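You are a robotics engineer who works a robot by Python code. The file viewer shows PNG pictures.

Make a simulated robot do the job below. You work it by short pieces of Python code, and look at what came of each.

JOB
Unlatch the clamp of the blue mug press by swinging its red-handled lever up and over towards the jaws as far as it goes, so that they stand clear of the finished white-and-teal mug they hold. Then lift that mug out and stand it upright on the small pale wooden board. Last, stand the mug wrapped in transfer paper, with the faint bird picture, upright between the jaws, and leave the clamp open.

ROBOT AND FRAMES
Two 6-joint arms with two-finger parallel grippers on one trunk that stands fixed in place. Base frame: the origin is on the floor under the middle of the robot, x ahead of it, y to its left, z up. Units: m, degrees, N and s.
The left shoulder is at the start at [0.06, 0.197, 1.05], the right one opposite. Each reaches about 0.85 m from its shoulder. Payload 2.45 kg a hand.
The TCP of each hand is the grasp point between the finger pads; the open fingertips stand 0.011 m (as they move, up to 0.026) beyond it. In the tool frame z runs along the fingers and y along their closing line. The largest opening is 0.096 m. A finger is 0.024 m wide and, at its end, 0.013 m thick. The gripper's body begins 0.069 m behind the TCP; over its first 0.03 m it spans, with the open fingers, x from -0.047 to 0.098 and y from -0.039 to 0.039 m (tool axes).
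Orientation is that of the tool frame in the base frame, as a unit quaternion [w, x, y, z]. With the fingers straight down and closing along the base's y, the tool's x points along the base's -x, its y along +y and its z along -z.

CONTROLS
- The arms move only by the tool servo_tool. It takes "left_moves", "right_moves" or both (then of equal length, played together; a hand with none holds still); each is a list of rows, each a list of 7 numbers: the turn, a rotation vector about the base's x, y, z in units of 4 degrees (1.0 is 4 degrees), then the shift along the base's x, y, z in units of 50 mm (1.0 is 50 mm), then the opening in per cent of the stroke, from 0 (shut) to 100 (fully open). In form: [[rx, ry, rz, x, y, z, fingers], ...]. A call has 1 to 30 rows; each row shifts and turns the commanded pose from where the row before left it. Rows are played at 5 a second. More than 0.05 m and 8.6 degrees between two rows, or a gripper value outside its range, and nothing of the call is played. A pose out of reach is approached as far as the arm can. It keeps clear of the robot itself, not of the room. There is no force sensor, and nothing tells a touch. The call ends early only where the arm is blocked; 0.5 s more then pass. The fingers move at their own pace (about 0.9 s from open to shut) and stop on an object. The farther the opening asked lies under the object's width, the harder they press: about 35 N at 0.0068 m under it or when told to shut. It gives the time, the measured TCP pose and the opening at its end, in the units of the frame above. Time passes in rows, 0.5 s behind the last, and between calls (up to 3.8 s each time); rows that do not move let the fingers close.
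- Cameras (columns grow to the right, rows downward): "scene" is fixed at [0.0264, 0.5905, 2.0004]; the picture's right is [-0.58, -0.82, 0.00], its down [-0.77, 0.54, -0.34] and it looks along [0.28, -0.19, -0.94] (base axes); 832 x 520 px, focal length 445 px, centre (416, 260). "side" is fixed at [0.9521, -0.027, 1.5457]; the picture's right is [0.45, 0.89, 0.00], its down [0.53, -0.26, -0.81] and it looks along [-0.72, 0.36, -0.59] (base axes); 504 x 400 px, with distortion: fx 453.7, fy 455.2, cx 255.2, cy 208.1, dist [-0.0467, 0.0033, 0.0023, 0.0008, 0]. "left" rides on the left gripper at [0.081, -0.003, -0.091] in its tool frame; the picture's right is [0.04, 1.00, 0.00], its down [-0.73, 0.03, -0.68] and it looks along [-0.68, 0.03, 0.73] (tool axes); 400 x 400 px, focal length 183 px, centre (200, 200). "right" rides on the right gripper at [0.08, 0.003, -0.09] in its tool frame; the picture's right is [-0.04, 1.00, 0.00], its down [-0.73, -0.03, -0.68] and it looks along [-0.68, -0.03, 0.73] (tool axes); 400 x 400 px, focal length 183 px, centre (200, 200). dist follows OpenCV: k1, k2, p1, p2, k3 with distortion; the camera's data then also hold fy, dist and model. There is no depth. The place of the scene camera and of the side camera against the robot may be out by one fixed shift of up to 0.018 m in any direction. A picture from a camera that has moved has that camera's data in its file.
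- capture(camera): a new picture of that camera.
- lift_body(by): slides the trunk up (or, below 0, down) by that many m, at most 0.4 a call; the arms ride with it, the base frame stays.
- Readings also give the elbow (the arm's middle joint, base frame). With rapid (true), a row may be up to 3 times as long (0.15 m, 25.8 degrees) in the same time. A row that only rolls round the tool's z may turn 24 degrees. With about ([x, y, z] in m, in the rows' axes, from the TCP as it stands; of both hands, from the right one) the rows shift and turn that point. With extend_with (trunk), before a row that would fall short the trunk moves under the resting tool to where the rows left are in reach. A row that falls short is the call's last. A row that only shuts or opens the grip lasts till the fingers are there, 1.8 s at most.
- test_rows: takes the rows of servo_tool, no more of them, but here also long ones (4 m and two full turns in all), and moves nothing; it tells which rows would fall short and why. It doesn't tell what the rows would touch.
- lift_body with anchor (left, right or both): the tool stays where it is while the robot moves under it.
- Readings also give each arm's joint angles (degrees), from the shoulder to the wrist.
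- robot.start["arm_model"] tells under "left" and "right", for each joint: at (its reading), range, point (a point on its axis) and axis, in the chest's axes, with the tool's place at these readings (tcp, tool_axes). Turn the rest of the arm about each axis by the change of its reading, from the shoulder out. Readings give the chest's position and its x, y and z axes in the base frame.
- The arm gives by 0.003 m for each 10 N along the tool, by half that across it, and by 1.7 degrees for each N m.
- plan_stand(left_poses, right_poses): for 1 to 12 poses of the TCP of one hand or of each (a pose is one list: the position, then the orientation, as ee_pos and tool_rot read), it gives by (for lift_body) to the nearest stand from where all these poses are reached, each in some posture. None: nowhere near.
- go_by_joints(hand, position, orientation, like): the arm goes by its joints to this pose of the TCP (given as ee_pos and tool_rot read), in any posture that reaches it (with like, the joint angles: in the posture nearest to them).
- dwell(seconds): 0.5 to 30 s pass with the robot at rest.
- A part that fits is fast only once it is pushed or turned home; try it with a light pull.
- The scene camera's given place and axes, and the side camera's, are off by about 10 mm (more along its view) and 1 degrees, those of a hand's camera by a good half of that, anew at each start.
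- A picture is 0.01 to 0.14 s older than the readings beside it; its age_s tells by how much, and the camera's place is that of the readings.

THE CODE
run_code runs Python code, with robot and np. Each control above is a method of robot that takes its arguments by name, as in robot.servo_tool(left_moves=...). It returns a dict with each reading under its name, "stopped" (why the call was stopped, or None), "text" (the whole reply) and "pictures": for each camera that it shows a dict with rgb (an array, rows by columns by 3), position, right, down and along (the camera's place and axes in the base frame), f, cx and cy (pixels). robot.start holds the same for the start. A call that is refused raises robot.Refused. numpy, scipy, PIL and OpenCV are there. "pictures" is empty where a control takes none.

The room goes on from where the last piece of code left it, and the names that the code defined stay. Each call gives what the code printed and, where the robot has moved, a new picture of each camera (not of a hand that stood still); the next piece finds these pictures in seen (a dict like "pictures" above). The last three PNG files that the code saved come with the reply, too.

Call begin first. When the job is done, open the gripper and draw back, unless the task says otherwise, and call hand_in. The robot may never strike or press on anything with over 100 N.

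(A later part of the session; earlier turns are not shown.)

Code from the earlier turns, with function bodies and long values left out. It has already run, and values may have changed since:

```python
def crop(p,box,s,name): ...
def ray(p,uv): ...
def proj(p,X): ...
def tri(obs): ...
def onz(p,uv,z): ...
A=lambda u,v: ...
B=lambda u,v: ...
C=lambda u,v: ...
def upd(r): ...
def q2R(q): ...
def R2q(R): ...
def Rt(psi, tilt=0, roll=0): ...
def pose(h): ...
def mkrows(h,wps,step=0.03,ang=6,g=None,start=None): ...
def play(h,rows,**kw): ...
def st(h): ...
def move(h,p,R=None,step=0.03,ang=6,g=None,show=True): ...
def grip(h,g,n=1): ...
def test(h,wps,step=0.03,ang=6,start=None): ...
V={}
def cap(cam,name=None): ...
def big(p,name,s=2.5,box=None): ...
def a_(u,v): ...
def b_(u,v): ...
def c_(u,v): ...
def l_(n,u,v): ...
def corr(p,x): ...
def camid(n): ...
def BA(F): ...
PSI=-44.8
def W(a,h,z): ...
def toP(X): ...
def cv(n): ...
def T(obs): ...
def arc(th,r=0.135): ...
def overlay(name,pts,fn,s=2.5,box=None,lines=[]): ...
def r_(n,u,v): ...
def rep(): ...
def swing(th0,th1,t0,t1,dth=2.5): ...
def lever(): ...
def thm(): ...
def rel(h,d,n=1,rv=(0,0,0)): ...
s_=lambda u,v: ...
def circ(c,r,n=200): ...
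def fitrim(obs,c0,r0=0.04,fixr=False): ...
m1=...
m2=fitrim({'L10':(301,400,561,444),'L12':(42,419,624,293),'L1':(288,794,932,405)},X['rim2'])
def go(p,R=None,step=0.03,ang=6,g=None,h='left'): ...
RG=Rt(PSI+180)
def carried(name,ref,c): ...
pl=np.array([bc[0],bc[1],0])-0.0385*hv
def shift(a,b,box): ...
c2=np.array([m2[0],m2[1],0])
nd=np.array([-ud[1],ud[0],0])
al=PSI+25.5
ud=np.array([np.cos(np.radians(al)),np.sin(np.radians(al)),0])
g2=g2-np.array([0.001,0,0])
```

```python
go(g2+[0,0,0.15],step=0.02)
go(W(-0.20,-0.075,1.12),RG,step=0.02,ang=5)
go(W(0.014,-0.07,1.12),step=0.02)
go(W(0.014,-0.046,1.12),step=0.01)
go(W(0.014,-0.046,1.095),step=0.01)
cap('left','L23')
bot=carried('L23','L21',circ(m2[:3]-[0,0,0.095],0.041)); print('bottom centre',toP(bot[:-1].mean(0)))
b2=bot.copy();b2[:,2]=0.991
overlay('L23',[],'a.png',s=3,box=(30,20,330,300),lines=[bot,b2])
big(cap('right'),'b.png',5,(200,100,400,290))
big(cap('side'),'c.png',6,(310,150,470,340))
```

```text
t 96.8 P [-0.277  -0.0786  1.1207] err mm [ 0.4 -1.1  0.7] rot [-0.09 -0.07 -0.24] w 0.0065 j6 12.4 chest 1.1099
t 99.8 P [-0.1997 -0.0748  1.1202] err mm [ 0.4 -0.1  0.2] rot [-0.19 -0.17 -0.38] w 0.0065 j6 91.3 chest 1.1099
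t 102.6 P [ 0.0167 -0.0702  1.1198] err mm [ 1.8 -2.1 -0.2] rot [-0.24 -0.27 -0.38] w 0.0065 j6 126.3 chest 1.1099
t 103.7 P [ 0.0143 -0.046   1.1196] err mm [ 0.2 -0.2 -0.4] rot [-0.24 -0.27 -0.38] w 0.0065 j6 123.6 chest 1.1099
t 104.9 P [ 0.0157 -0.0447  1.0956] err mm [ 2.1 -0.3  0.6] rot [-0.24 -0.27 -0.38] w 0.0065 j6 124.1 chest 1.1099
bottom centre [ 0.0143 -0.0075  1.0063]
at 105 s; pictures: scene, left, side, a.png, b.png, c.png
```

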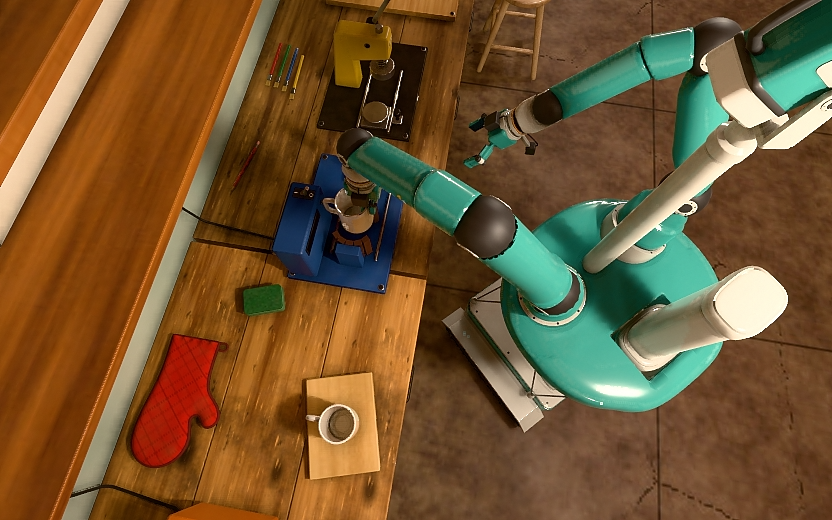

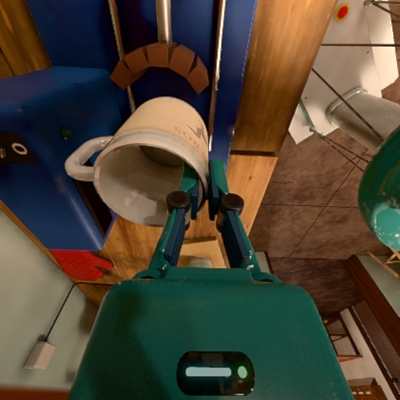

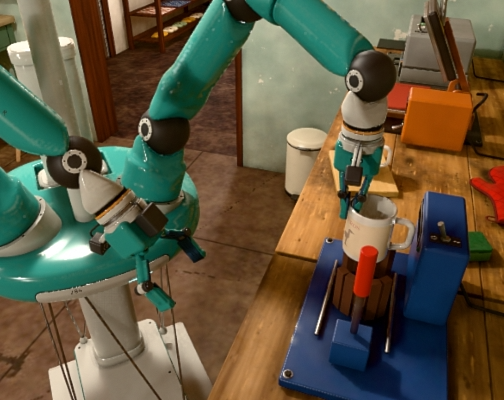

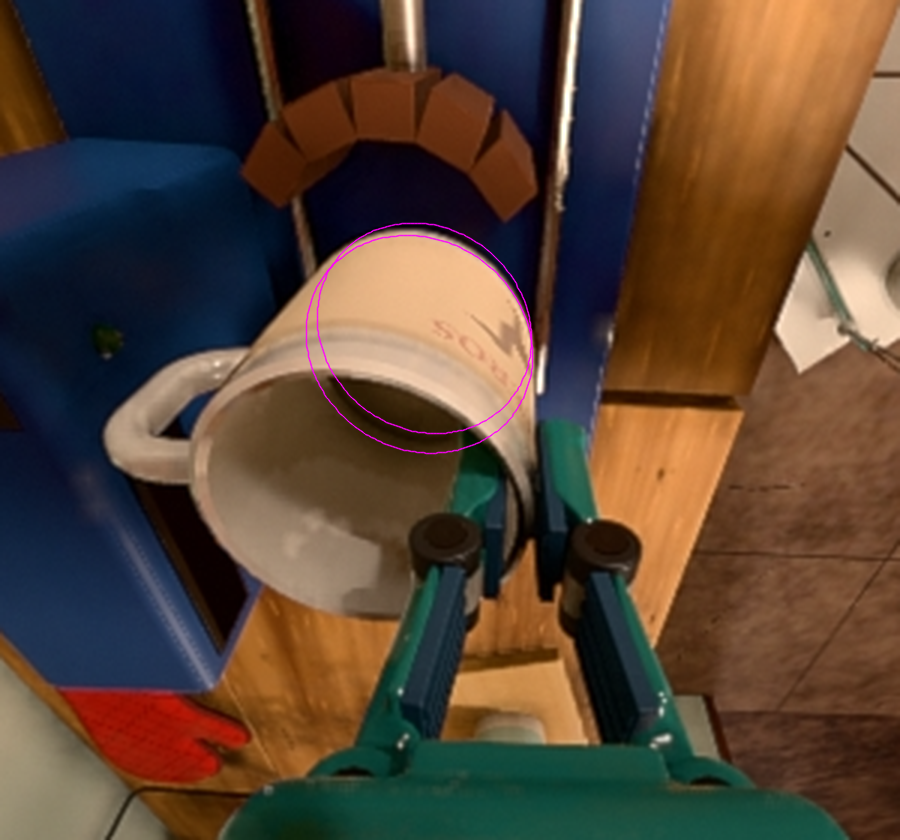

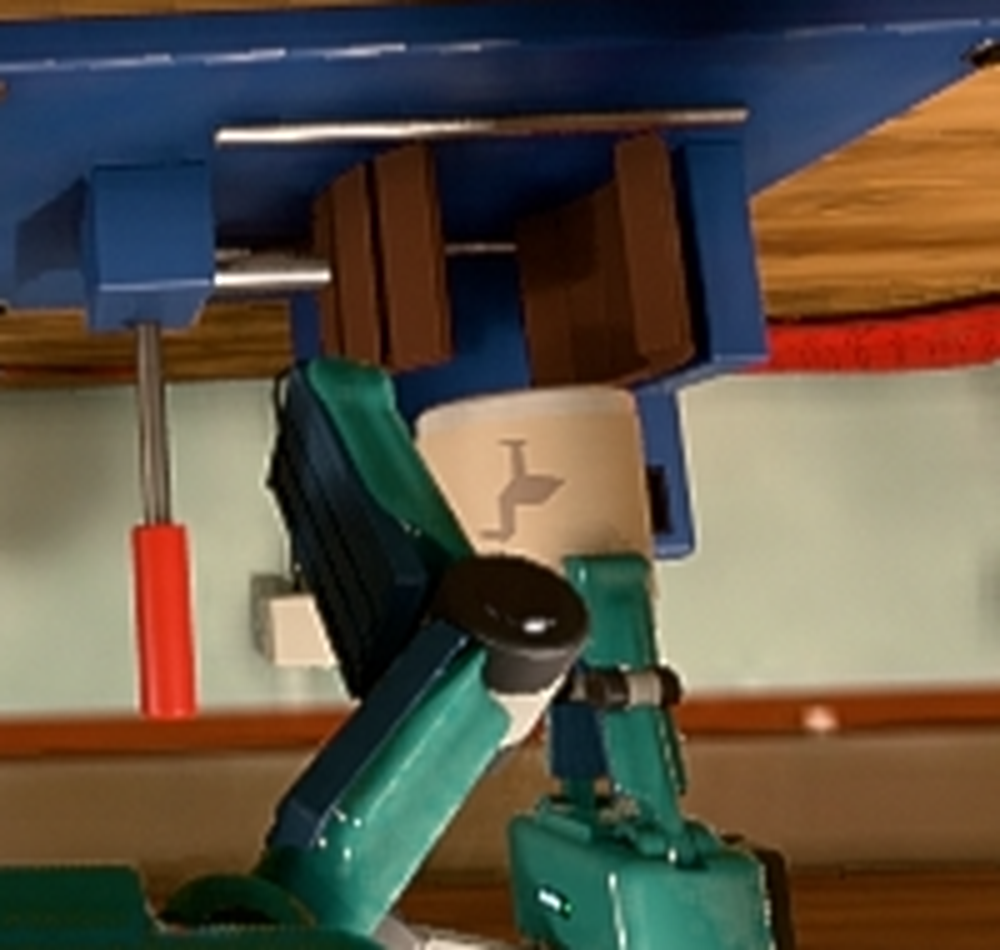

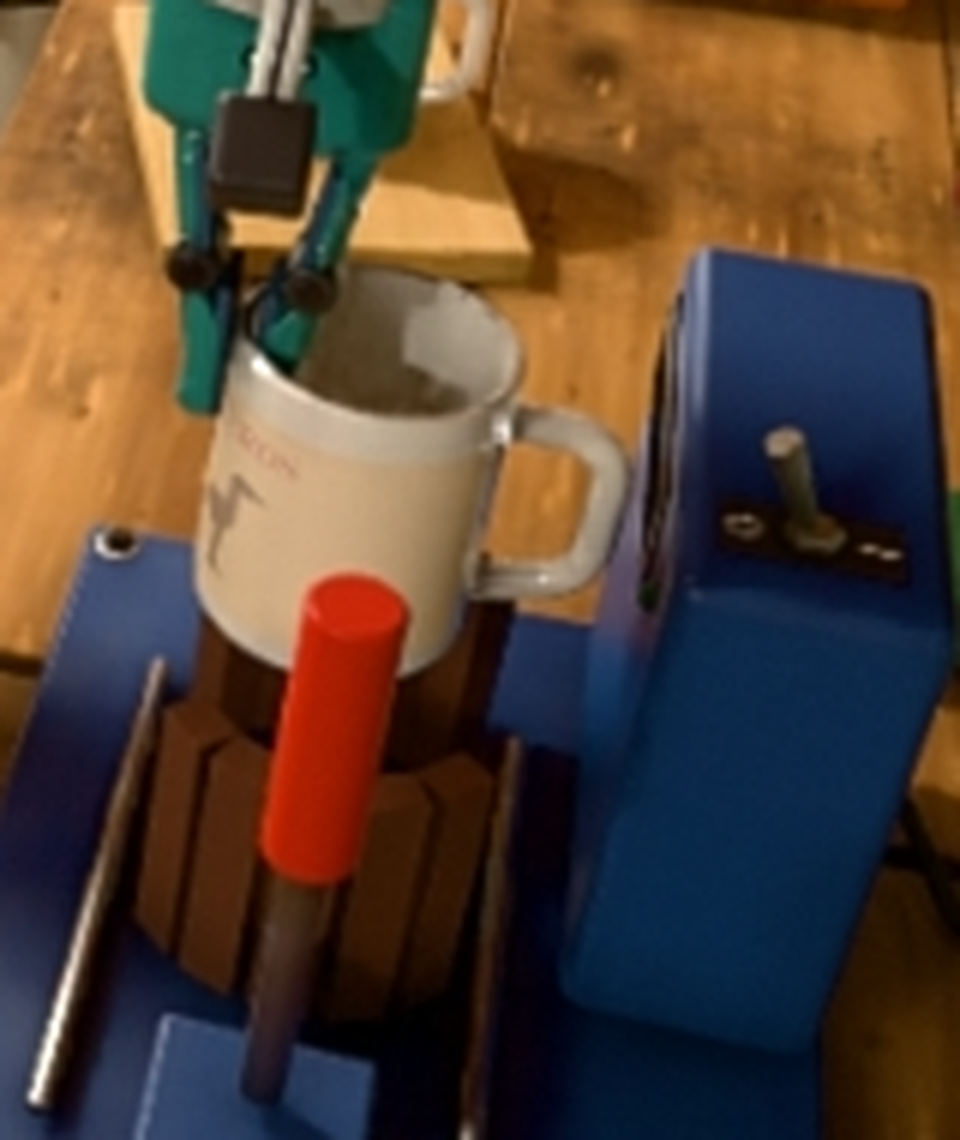

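```python
go(W(0.015,-0.0432,1.092),step=0.004)
ref=V['L23']
for z in (1.078,1.068,1.045,1.02,1.003):
    go(W(0.015,-0.0432,z),step=0.006); p=cap('left','L24')
    print('   ',shift(ref,p,(85,165,125,215)),shift(ref,p,(170,115,205,145)))
    if pose('left')[0][2]-z>0.004: break
overlay('L24',[],'a.png',s=3,box=(30,20,330,300),lines=[circ(m1[:3],m1[3])])
big(cap('right'),'b.png',5,(200,100,400,290))
big(cap('side'),'c.png',6,(310,150,470,340))
```

```text
t 105.5 P [ 0.017  -0.0435  1.0925] err mm [ 1.2 -1.6  0.5] rot [-0.24 -0.27 -0.38] w 0.0065 j6 124.1 chest 1.1099
t 106.6 P [ 0.0153 -0.0428  1.0788] err mm [0.5 0.  0.8] rot [-0.19 -0.17 -0.33] w 0.0065 j6 124.4 chest 1.1099
    (0.0, 0.0, 0.96) (0.0, 0.0, 1.0)
t 107.5 P [ 0.016  -0.0441  1.067 ] err mm [ 0.1 -1.4 -1. ] rot [-0.19 -0.17 -0.38] w 0.0065 j6 124.5 chest 1.1099
    (0.1999999999999993, 0.0, 0.93) (0.0, 0.0, 0.99)
t 108.8 P [ 0.017  -0.044   1.0456] err mm [ 0.8 -2.   0.6] rot [-0.19 -0.17 -0.38] w 0.0065 j6 125.2 chest 1.1099
    (0.5999999999999996, 0.0, 0.95) (1.1999999999999993, 2.1999999999999993, 0.76)
t 110.2 P [ 0.0165 -0.0426  1.0207] err mm [ 1.5 -0.7  0.7] rot [-0.24 -0.27 -0.33] w 0.0065 j6 125.8 chest 1.1099
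    (0.5999999999999996, 0.0, 0.96) (6.4, 8.0, 0.31)
t 111.2 P [ 0.0174 -0.0429  1.0032] err mm [ 1.9 -1.5  0.2] rot [-0.19 -0.17 -0.23] w 0.0065 j6 126.4 chest 1.1099
    (0.5999999999999996, 0.0, 0.96) (8.0, 8.0, 0.13)
at 111 s; pictures: scene, left, side, a.png, b.png, c.png
```

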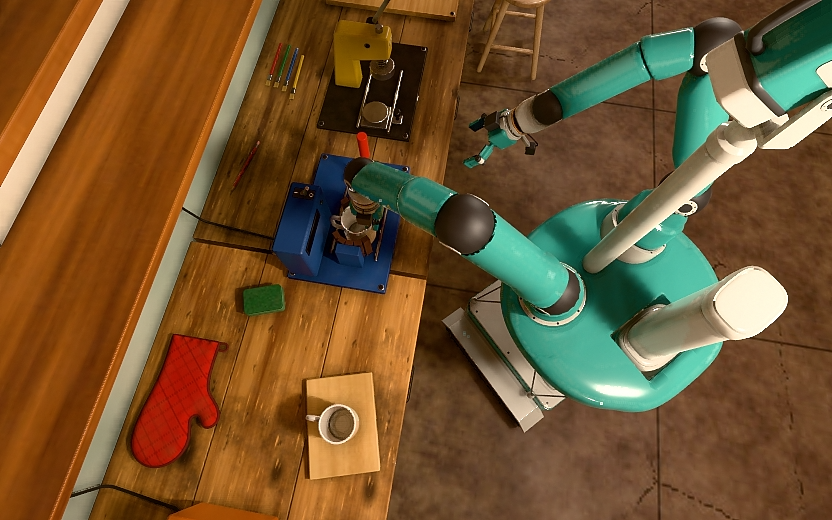

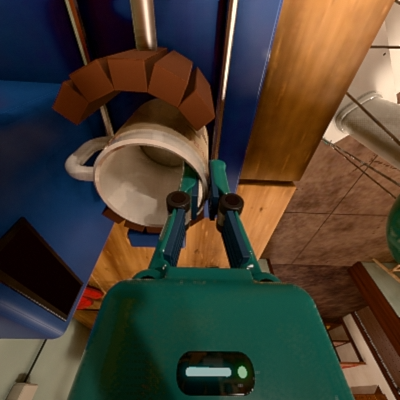

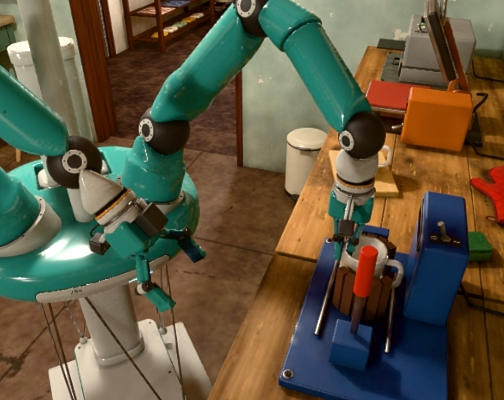

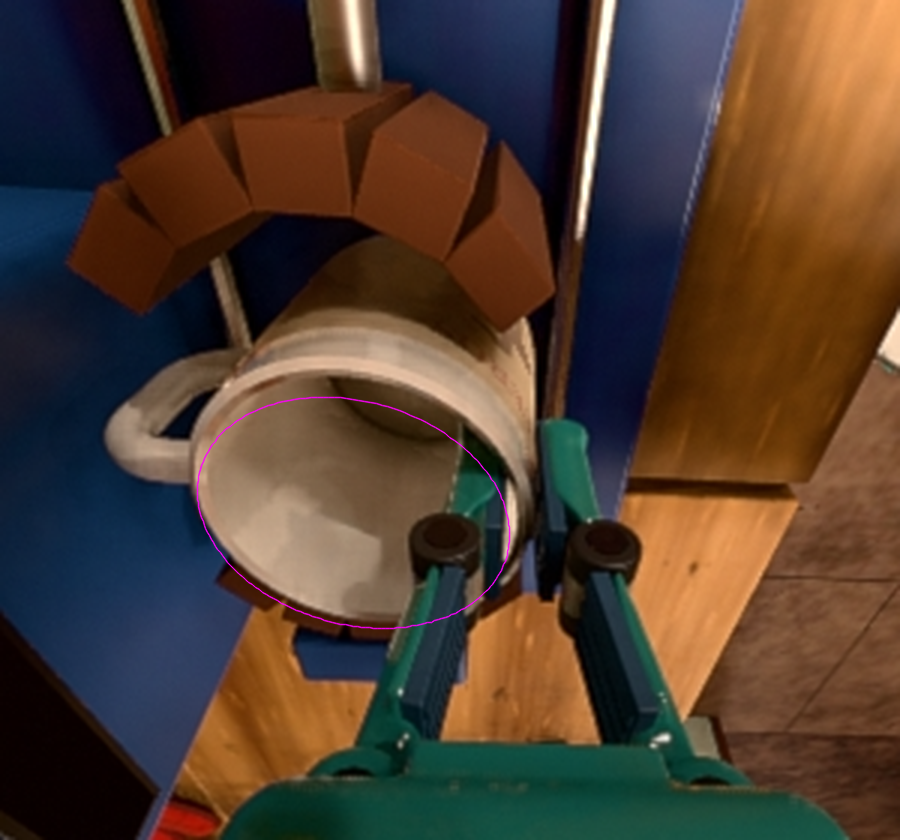

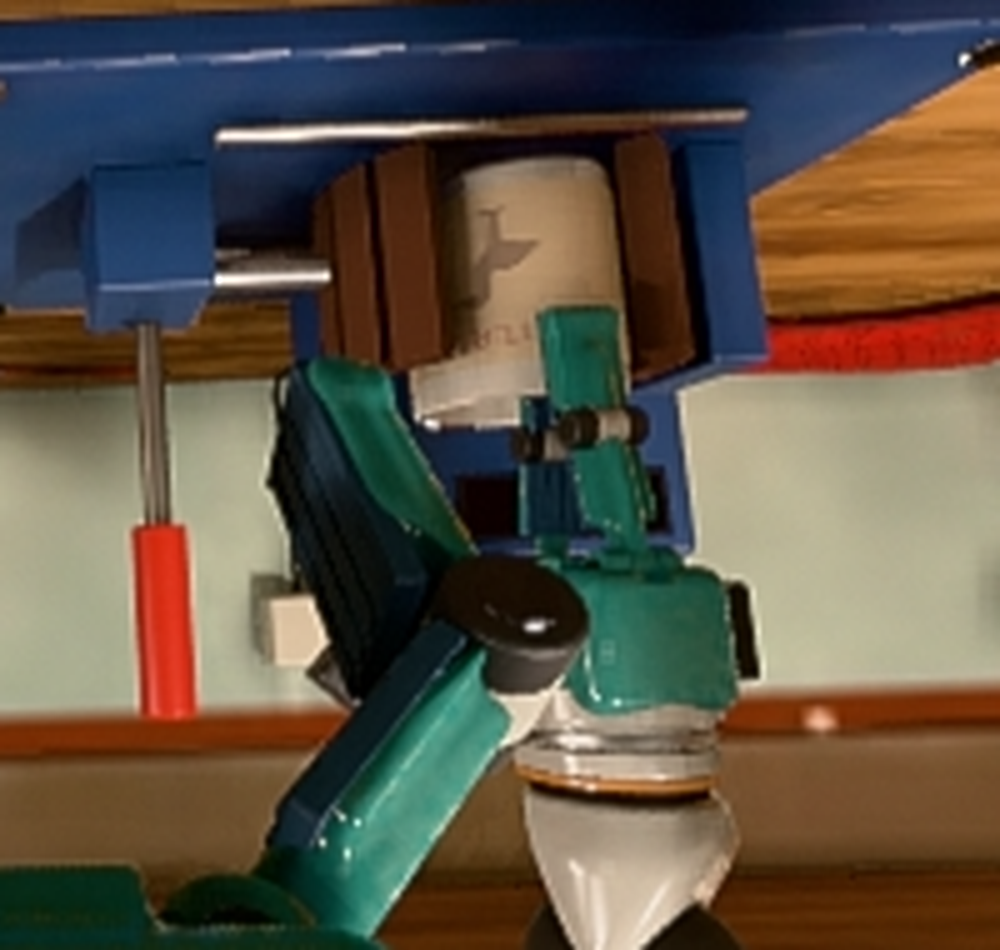

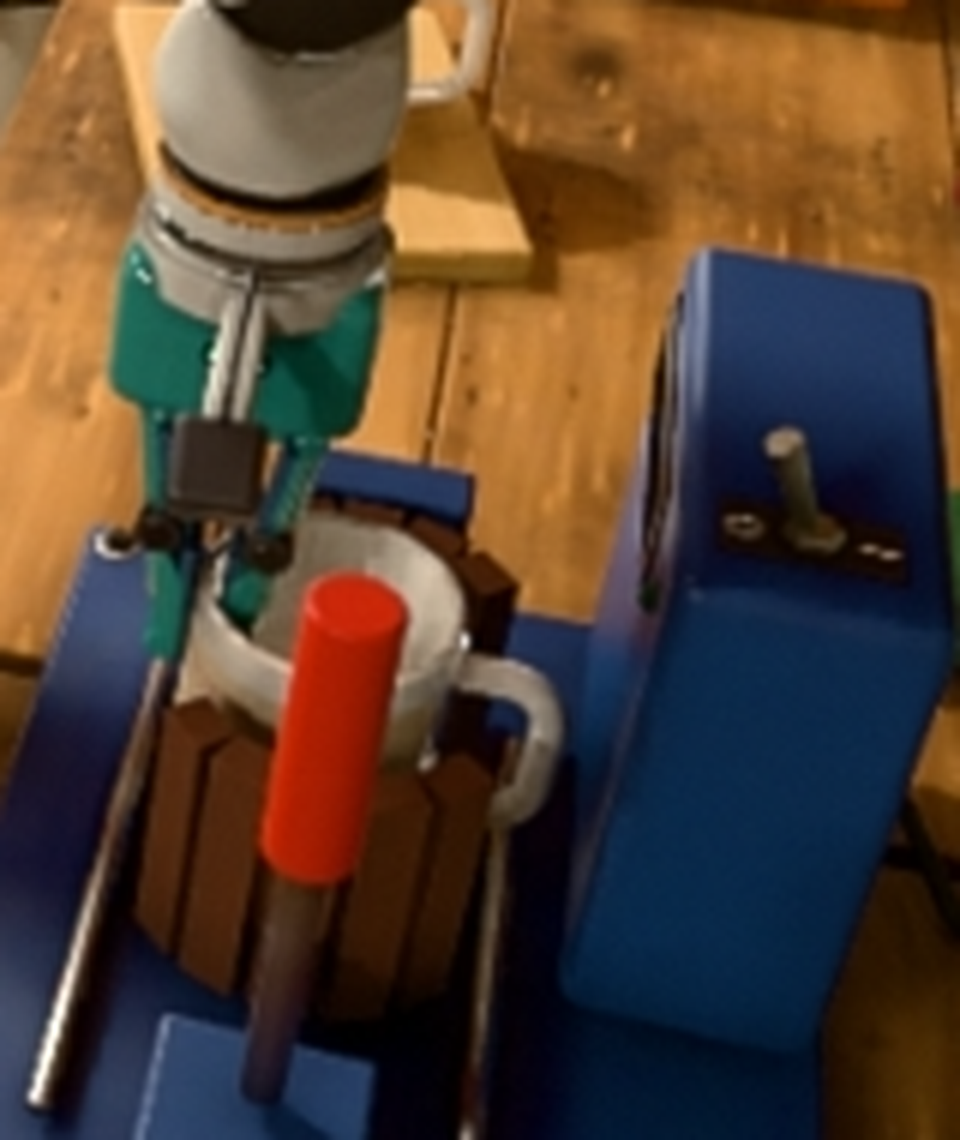

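```python
go(W(0.006,-0.039,1.000),step=0.003)
ref=cap('left')
for z in (0.995,0.992,0.990,0.988,0.986):
    go(W(0.006,-0.039,z),step=0.003); p=cap('left','L25')
    print('   ',shift(ref,p,(85,165,125,215)))
    if pose('left')[0][2]-z>0.0028: break
overlay('L25',[],'a.png',s=3,box=(30,20,330,300),lines=[circ(m1[:3],m1[3])])
big(cap('right'),'b.png',5,(200,100,400,290))
```

```text
t 112.4 P [ 0.0073 -0.0403  1.0006] err mm [ 0.  -1.8  0.6] rot [-0.28 -0.38 -0.23] w 0.0065 j6 124.9 chest 1.1099
t 112.9 P [ 0.0065 -0.0398  0.9958] err mm [-0.2 -0.9  0.8] rot [-0.28 -0.38 -0.38] w 0.0065 j6 124.9 chest 1.1099
    (0.0, 0.0, 1.0)
t 113.4 P [ 0.0067 -0.0392  0.993 ] err mm [ 0.3 -0.6  1. ] rot [-0.17 -0.42 -0.23] w 0.0065 j6 125.1 chest 1.1099
    (0.0, 0.1999999999999993, 1.0)
t 113.8 P [ 0.0069 -0.0389  0.9928] err mm [ 0.7 -0.6  2.8] rot [-0.13 -0.32 -0.23] w 0.0065 j6 125.3 chest 1.11
    (0.0, 0.1999999999999993, 1.0)
at 114 s; pictures: scene, left, side, a.png, b.png
```

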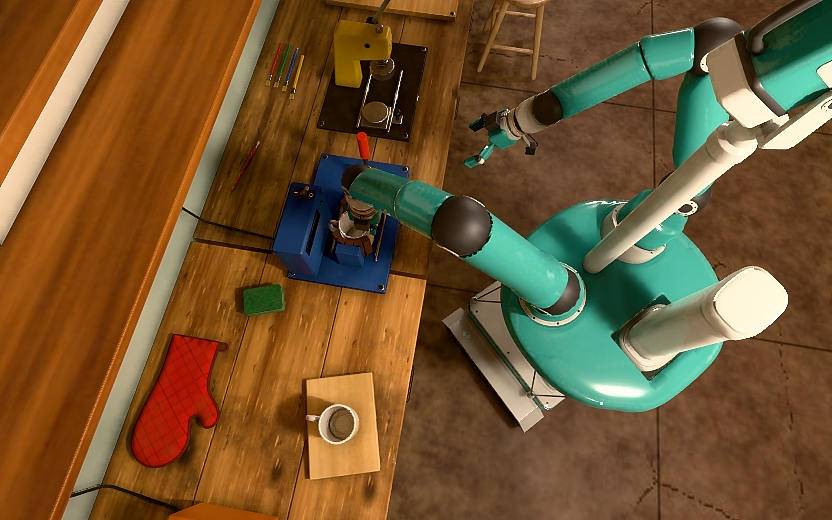

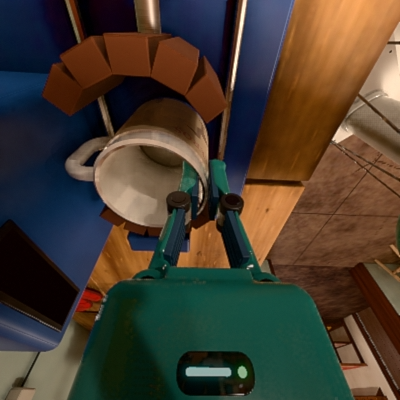

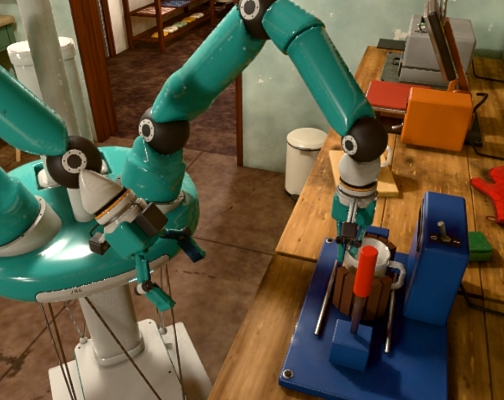

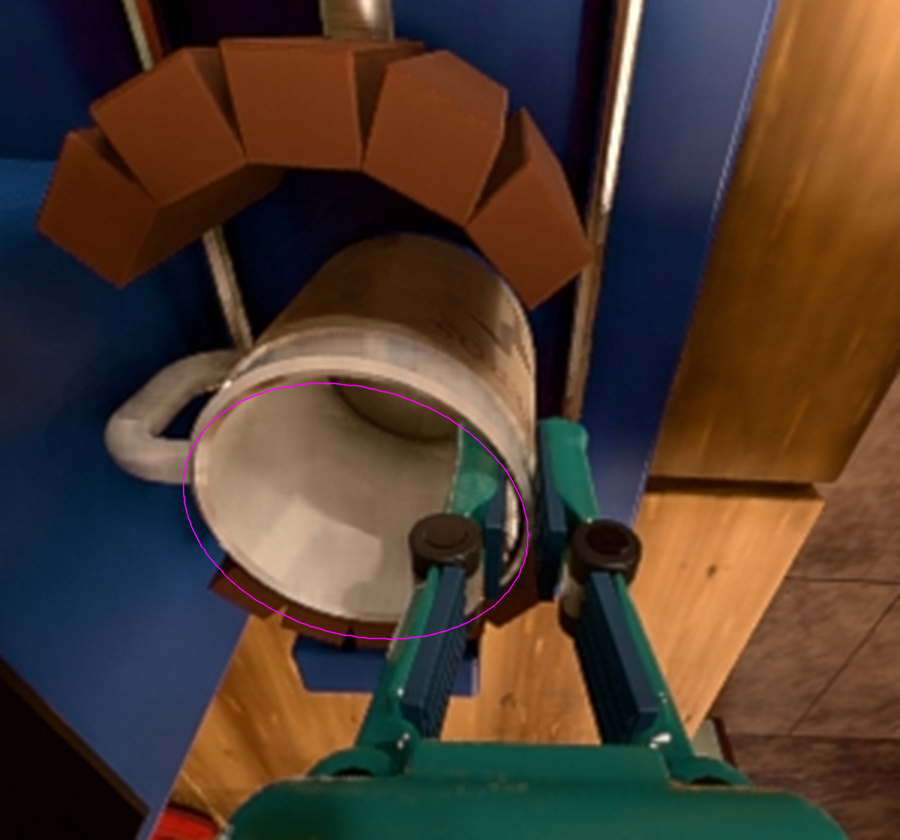

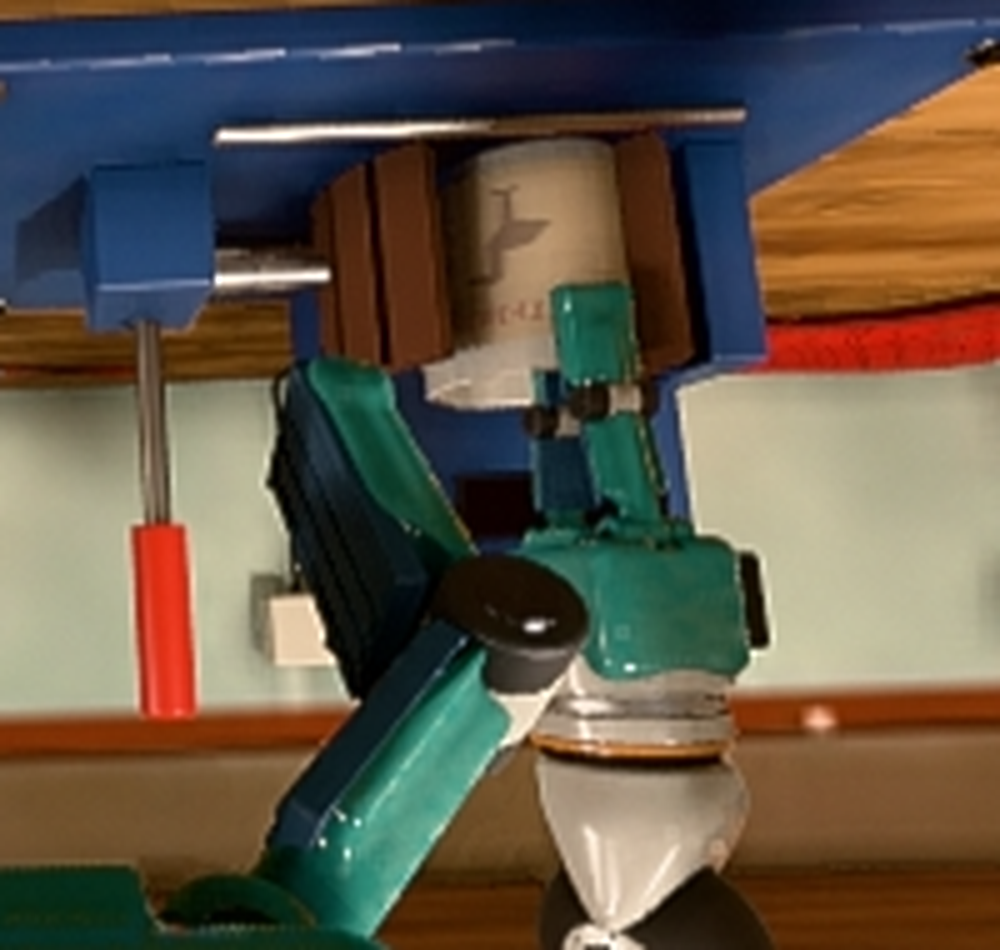

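```python
grip('left',14); grip('left',35)
go(W(0.006,-0.039,1.07),step=0.012)
go(W(0.0,-0.04,1.14),step=0.02)
go(W(0.0,0.0,1.16),Rt(PSI+90),g=100)
cap('left','L26')
overlay('L26',[],'a.png',s=3.5,box=(50,20,330,260),lines=[circ(m1[:3],m1[3])])
go(np.array([0.28,0.38,1.22]),Rt(PSI+90))
upd(robot.dwell(seconds=3))
print('lever',lever()); big(V['Rx'],'b.png',5,(160,100,400,290))
big(cap('side'),'c.png',4,(270,110,504,400))
```

```text
left t 114.8 p [0.4527 0.4121 0.9894] z [ 0.004 -0.006 -1.   ] y [-0.7093 -0.7049  0.0014] w 0.0133 j [23.3, 23.4, 0.0, 98.9, -23.0, 51.9, 125.0] chest 1.1099
left t 115.6 p [0.4514 0.4124 0.9912] z [ 0.004 -0.006 -1.   ] y [-0.7093 -0.7049  0.0014] w 0.0332 j [23.3, 23.2, 0.0, 99.0, -23.0, 51.8, 125.0] chest 1.1099
t 117.4 P [ 0.0067 -0.0395  1.0709] err mm [ 0.1 -0.8  0.9] rot [-0.34 -0.23 -0.38] w 0.0332 j6 123.0 chest 1.1099
t 118.7 P [-0.0001 -0.0397  1.1415] err mm [0.2 0.3 1.5] rot [-0.34 -0.23 -0.38] w 0.0332 j6 120.9 chest 1.1099
t 122.1 P [0.0012 0.0003 1.1582] err mm [ 1.1 -0.6 -1.8] rot [-0.04  0.11 -0.38] w 0.0961 j6 27.0 chest 1.1099
t 124.1 P [-0.0917 -0.1864  1.2196] err mm [-2.2 -2.6 -0.4] rot [ 0.11  0.04 -0.28] w 0.0961 j6 31.2 chest 1.1099
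lever (np.float64(91.20049591260687), 82)
at 127 s; pictures: scene, left, side, a.png, b.png, c.png
```

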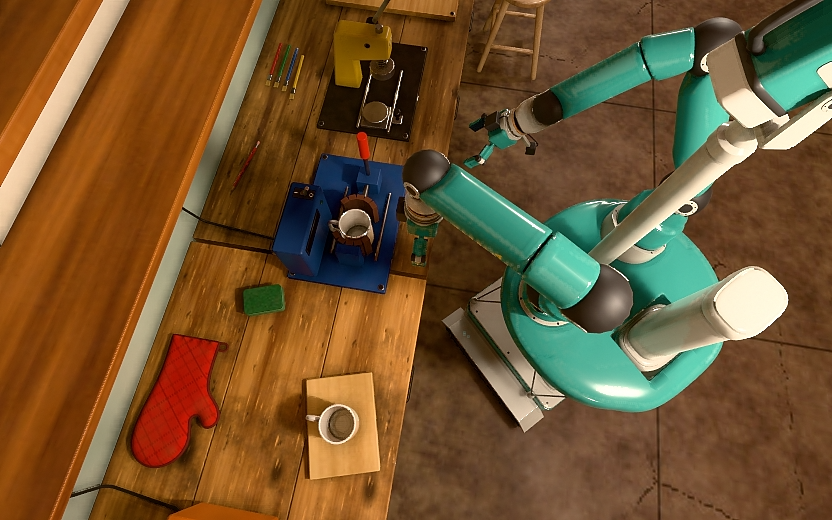

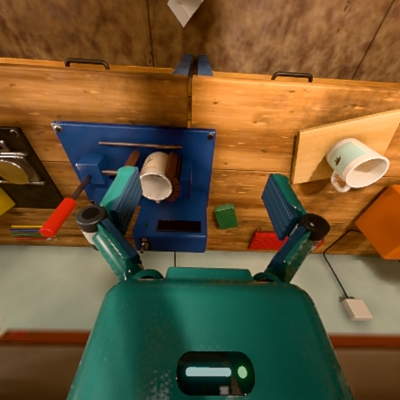

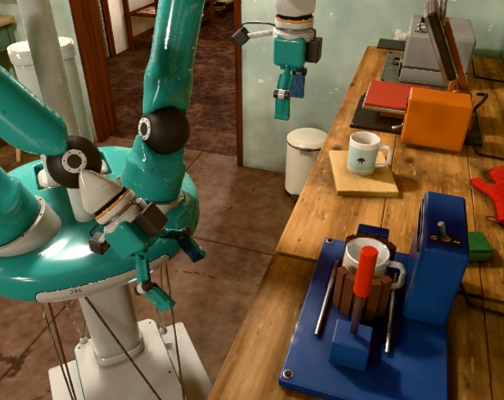

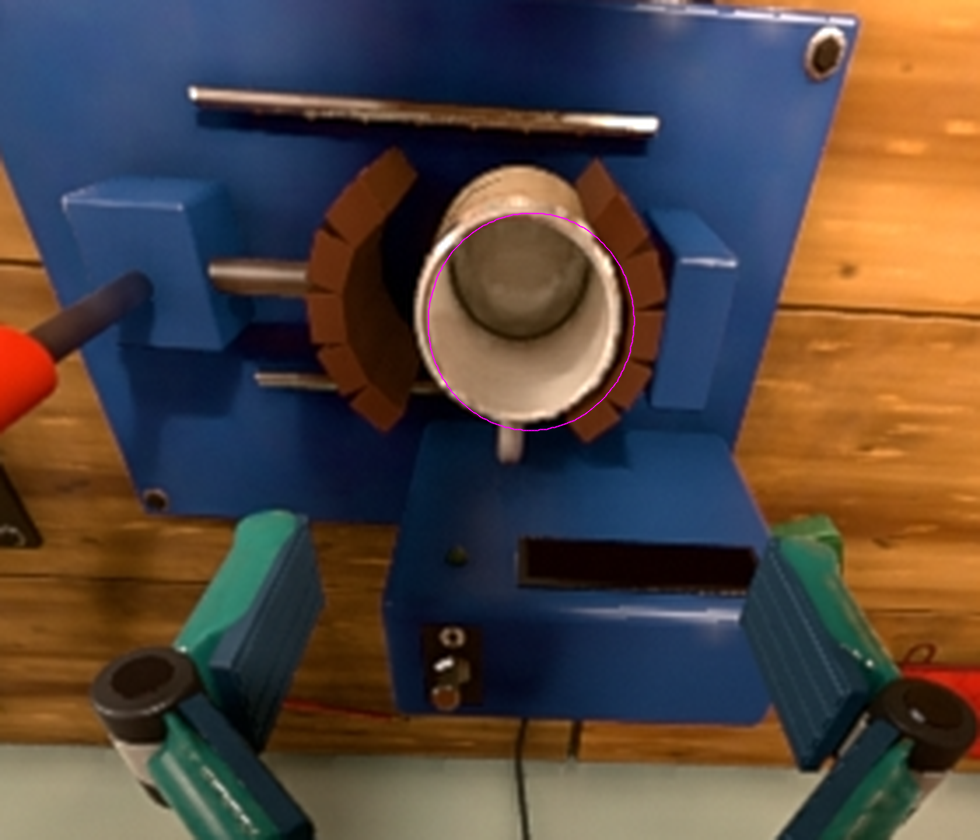

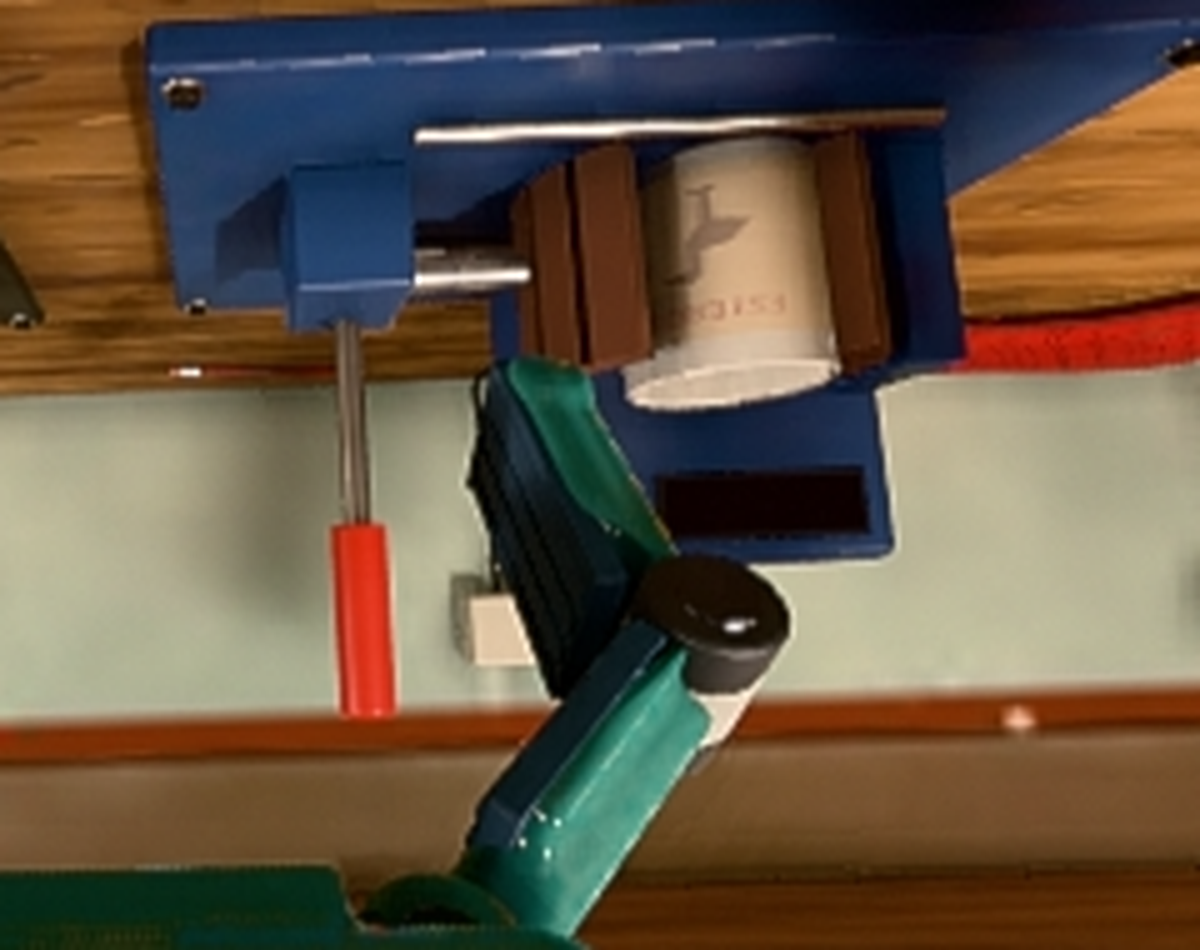

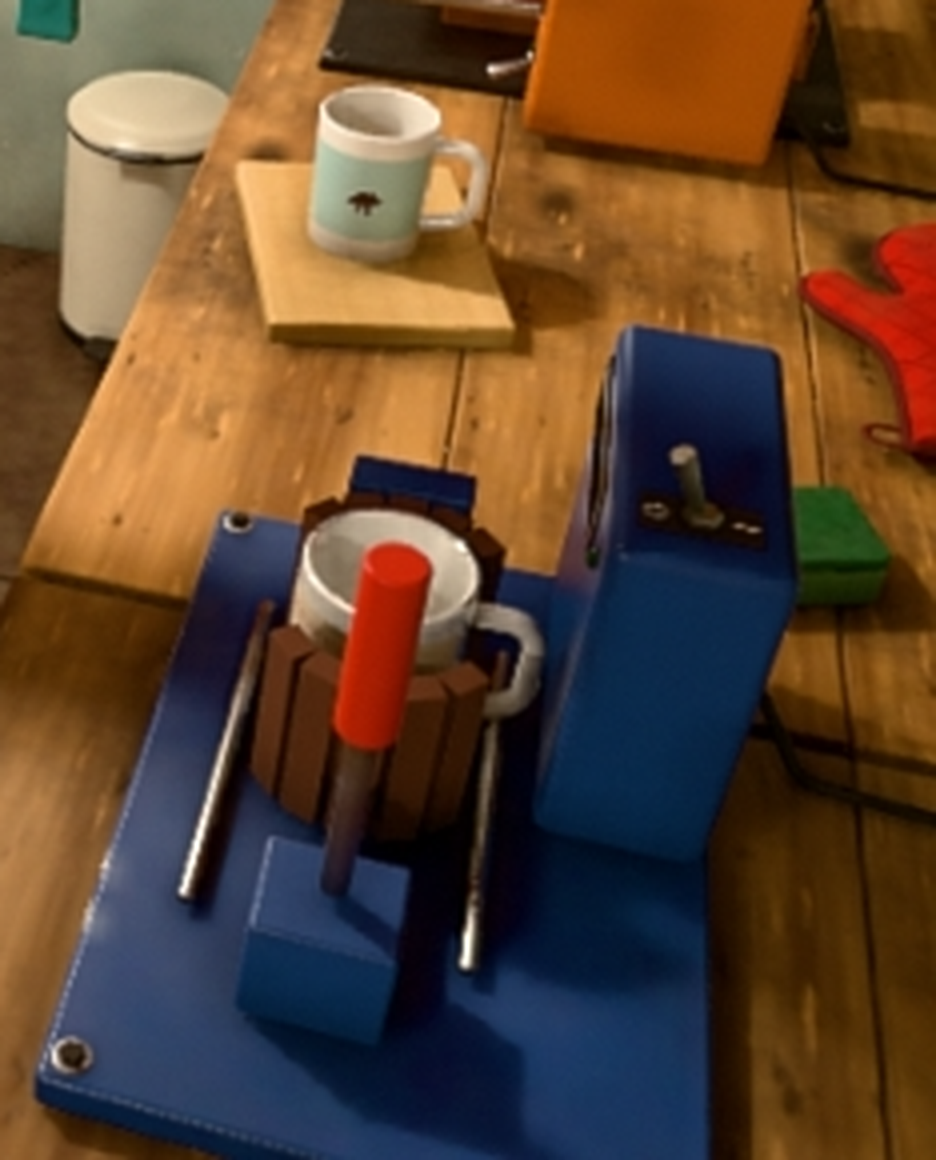

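Request:
hand_in()

```text
Handed in.
```

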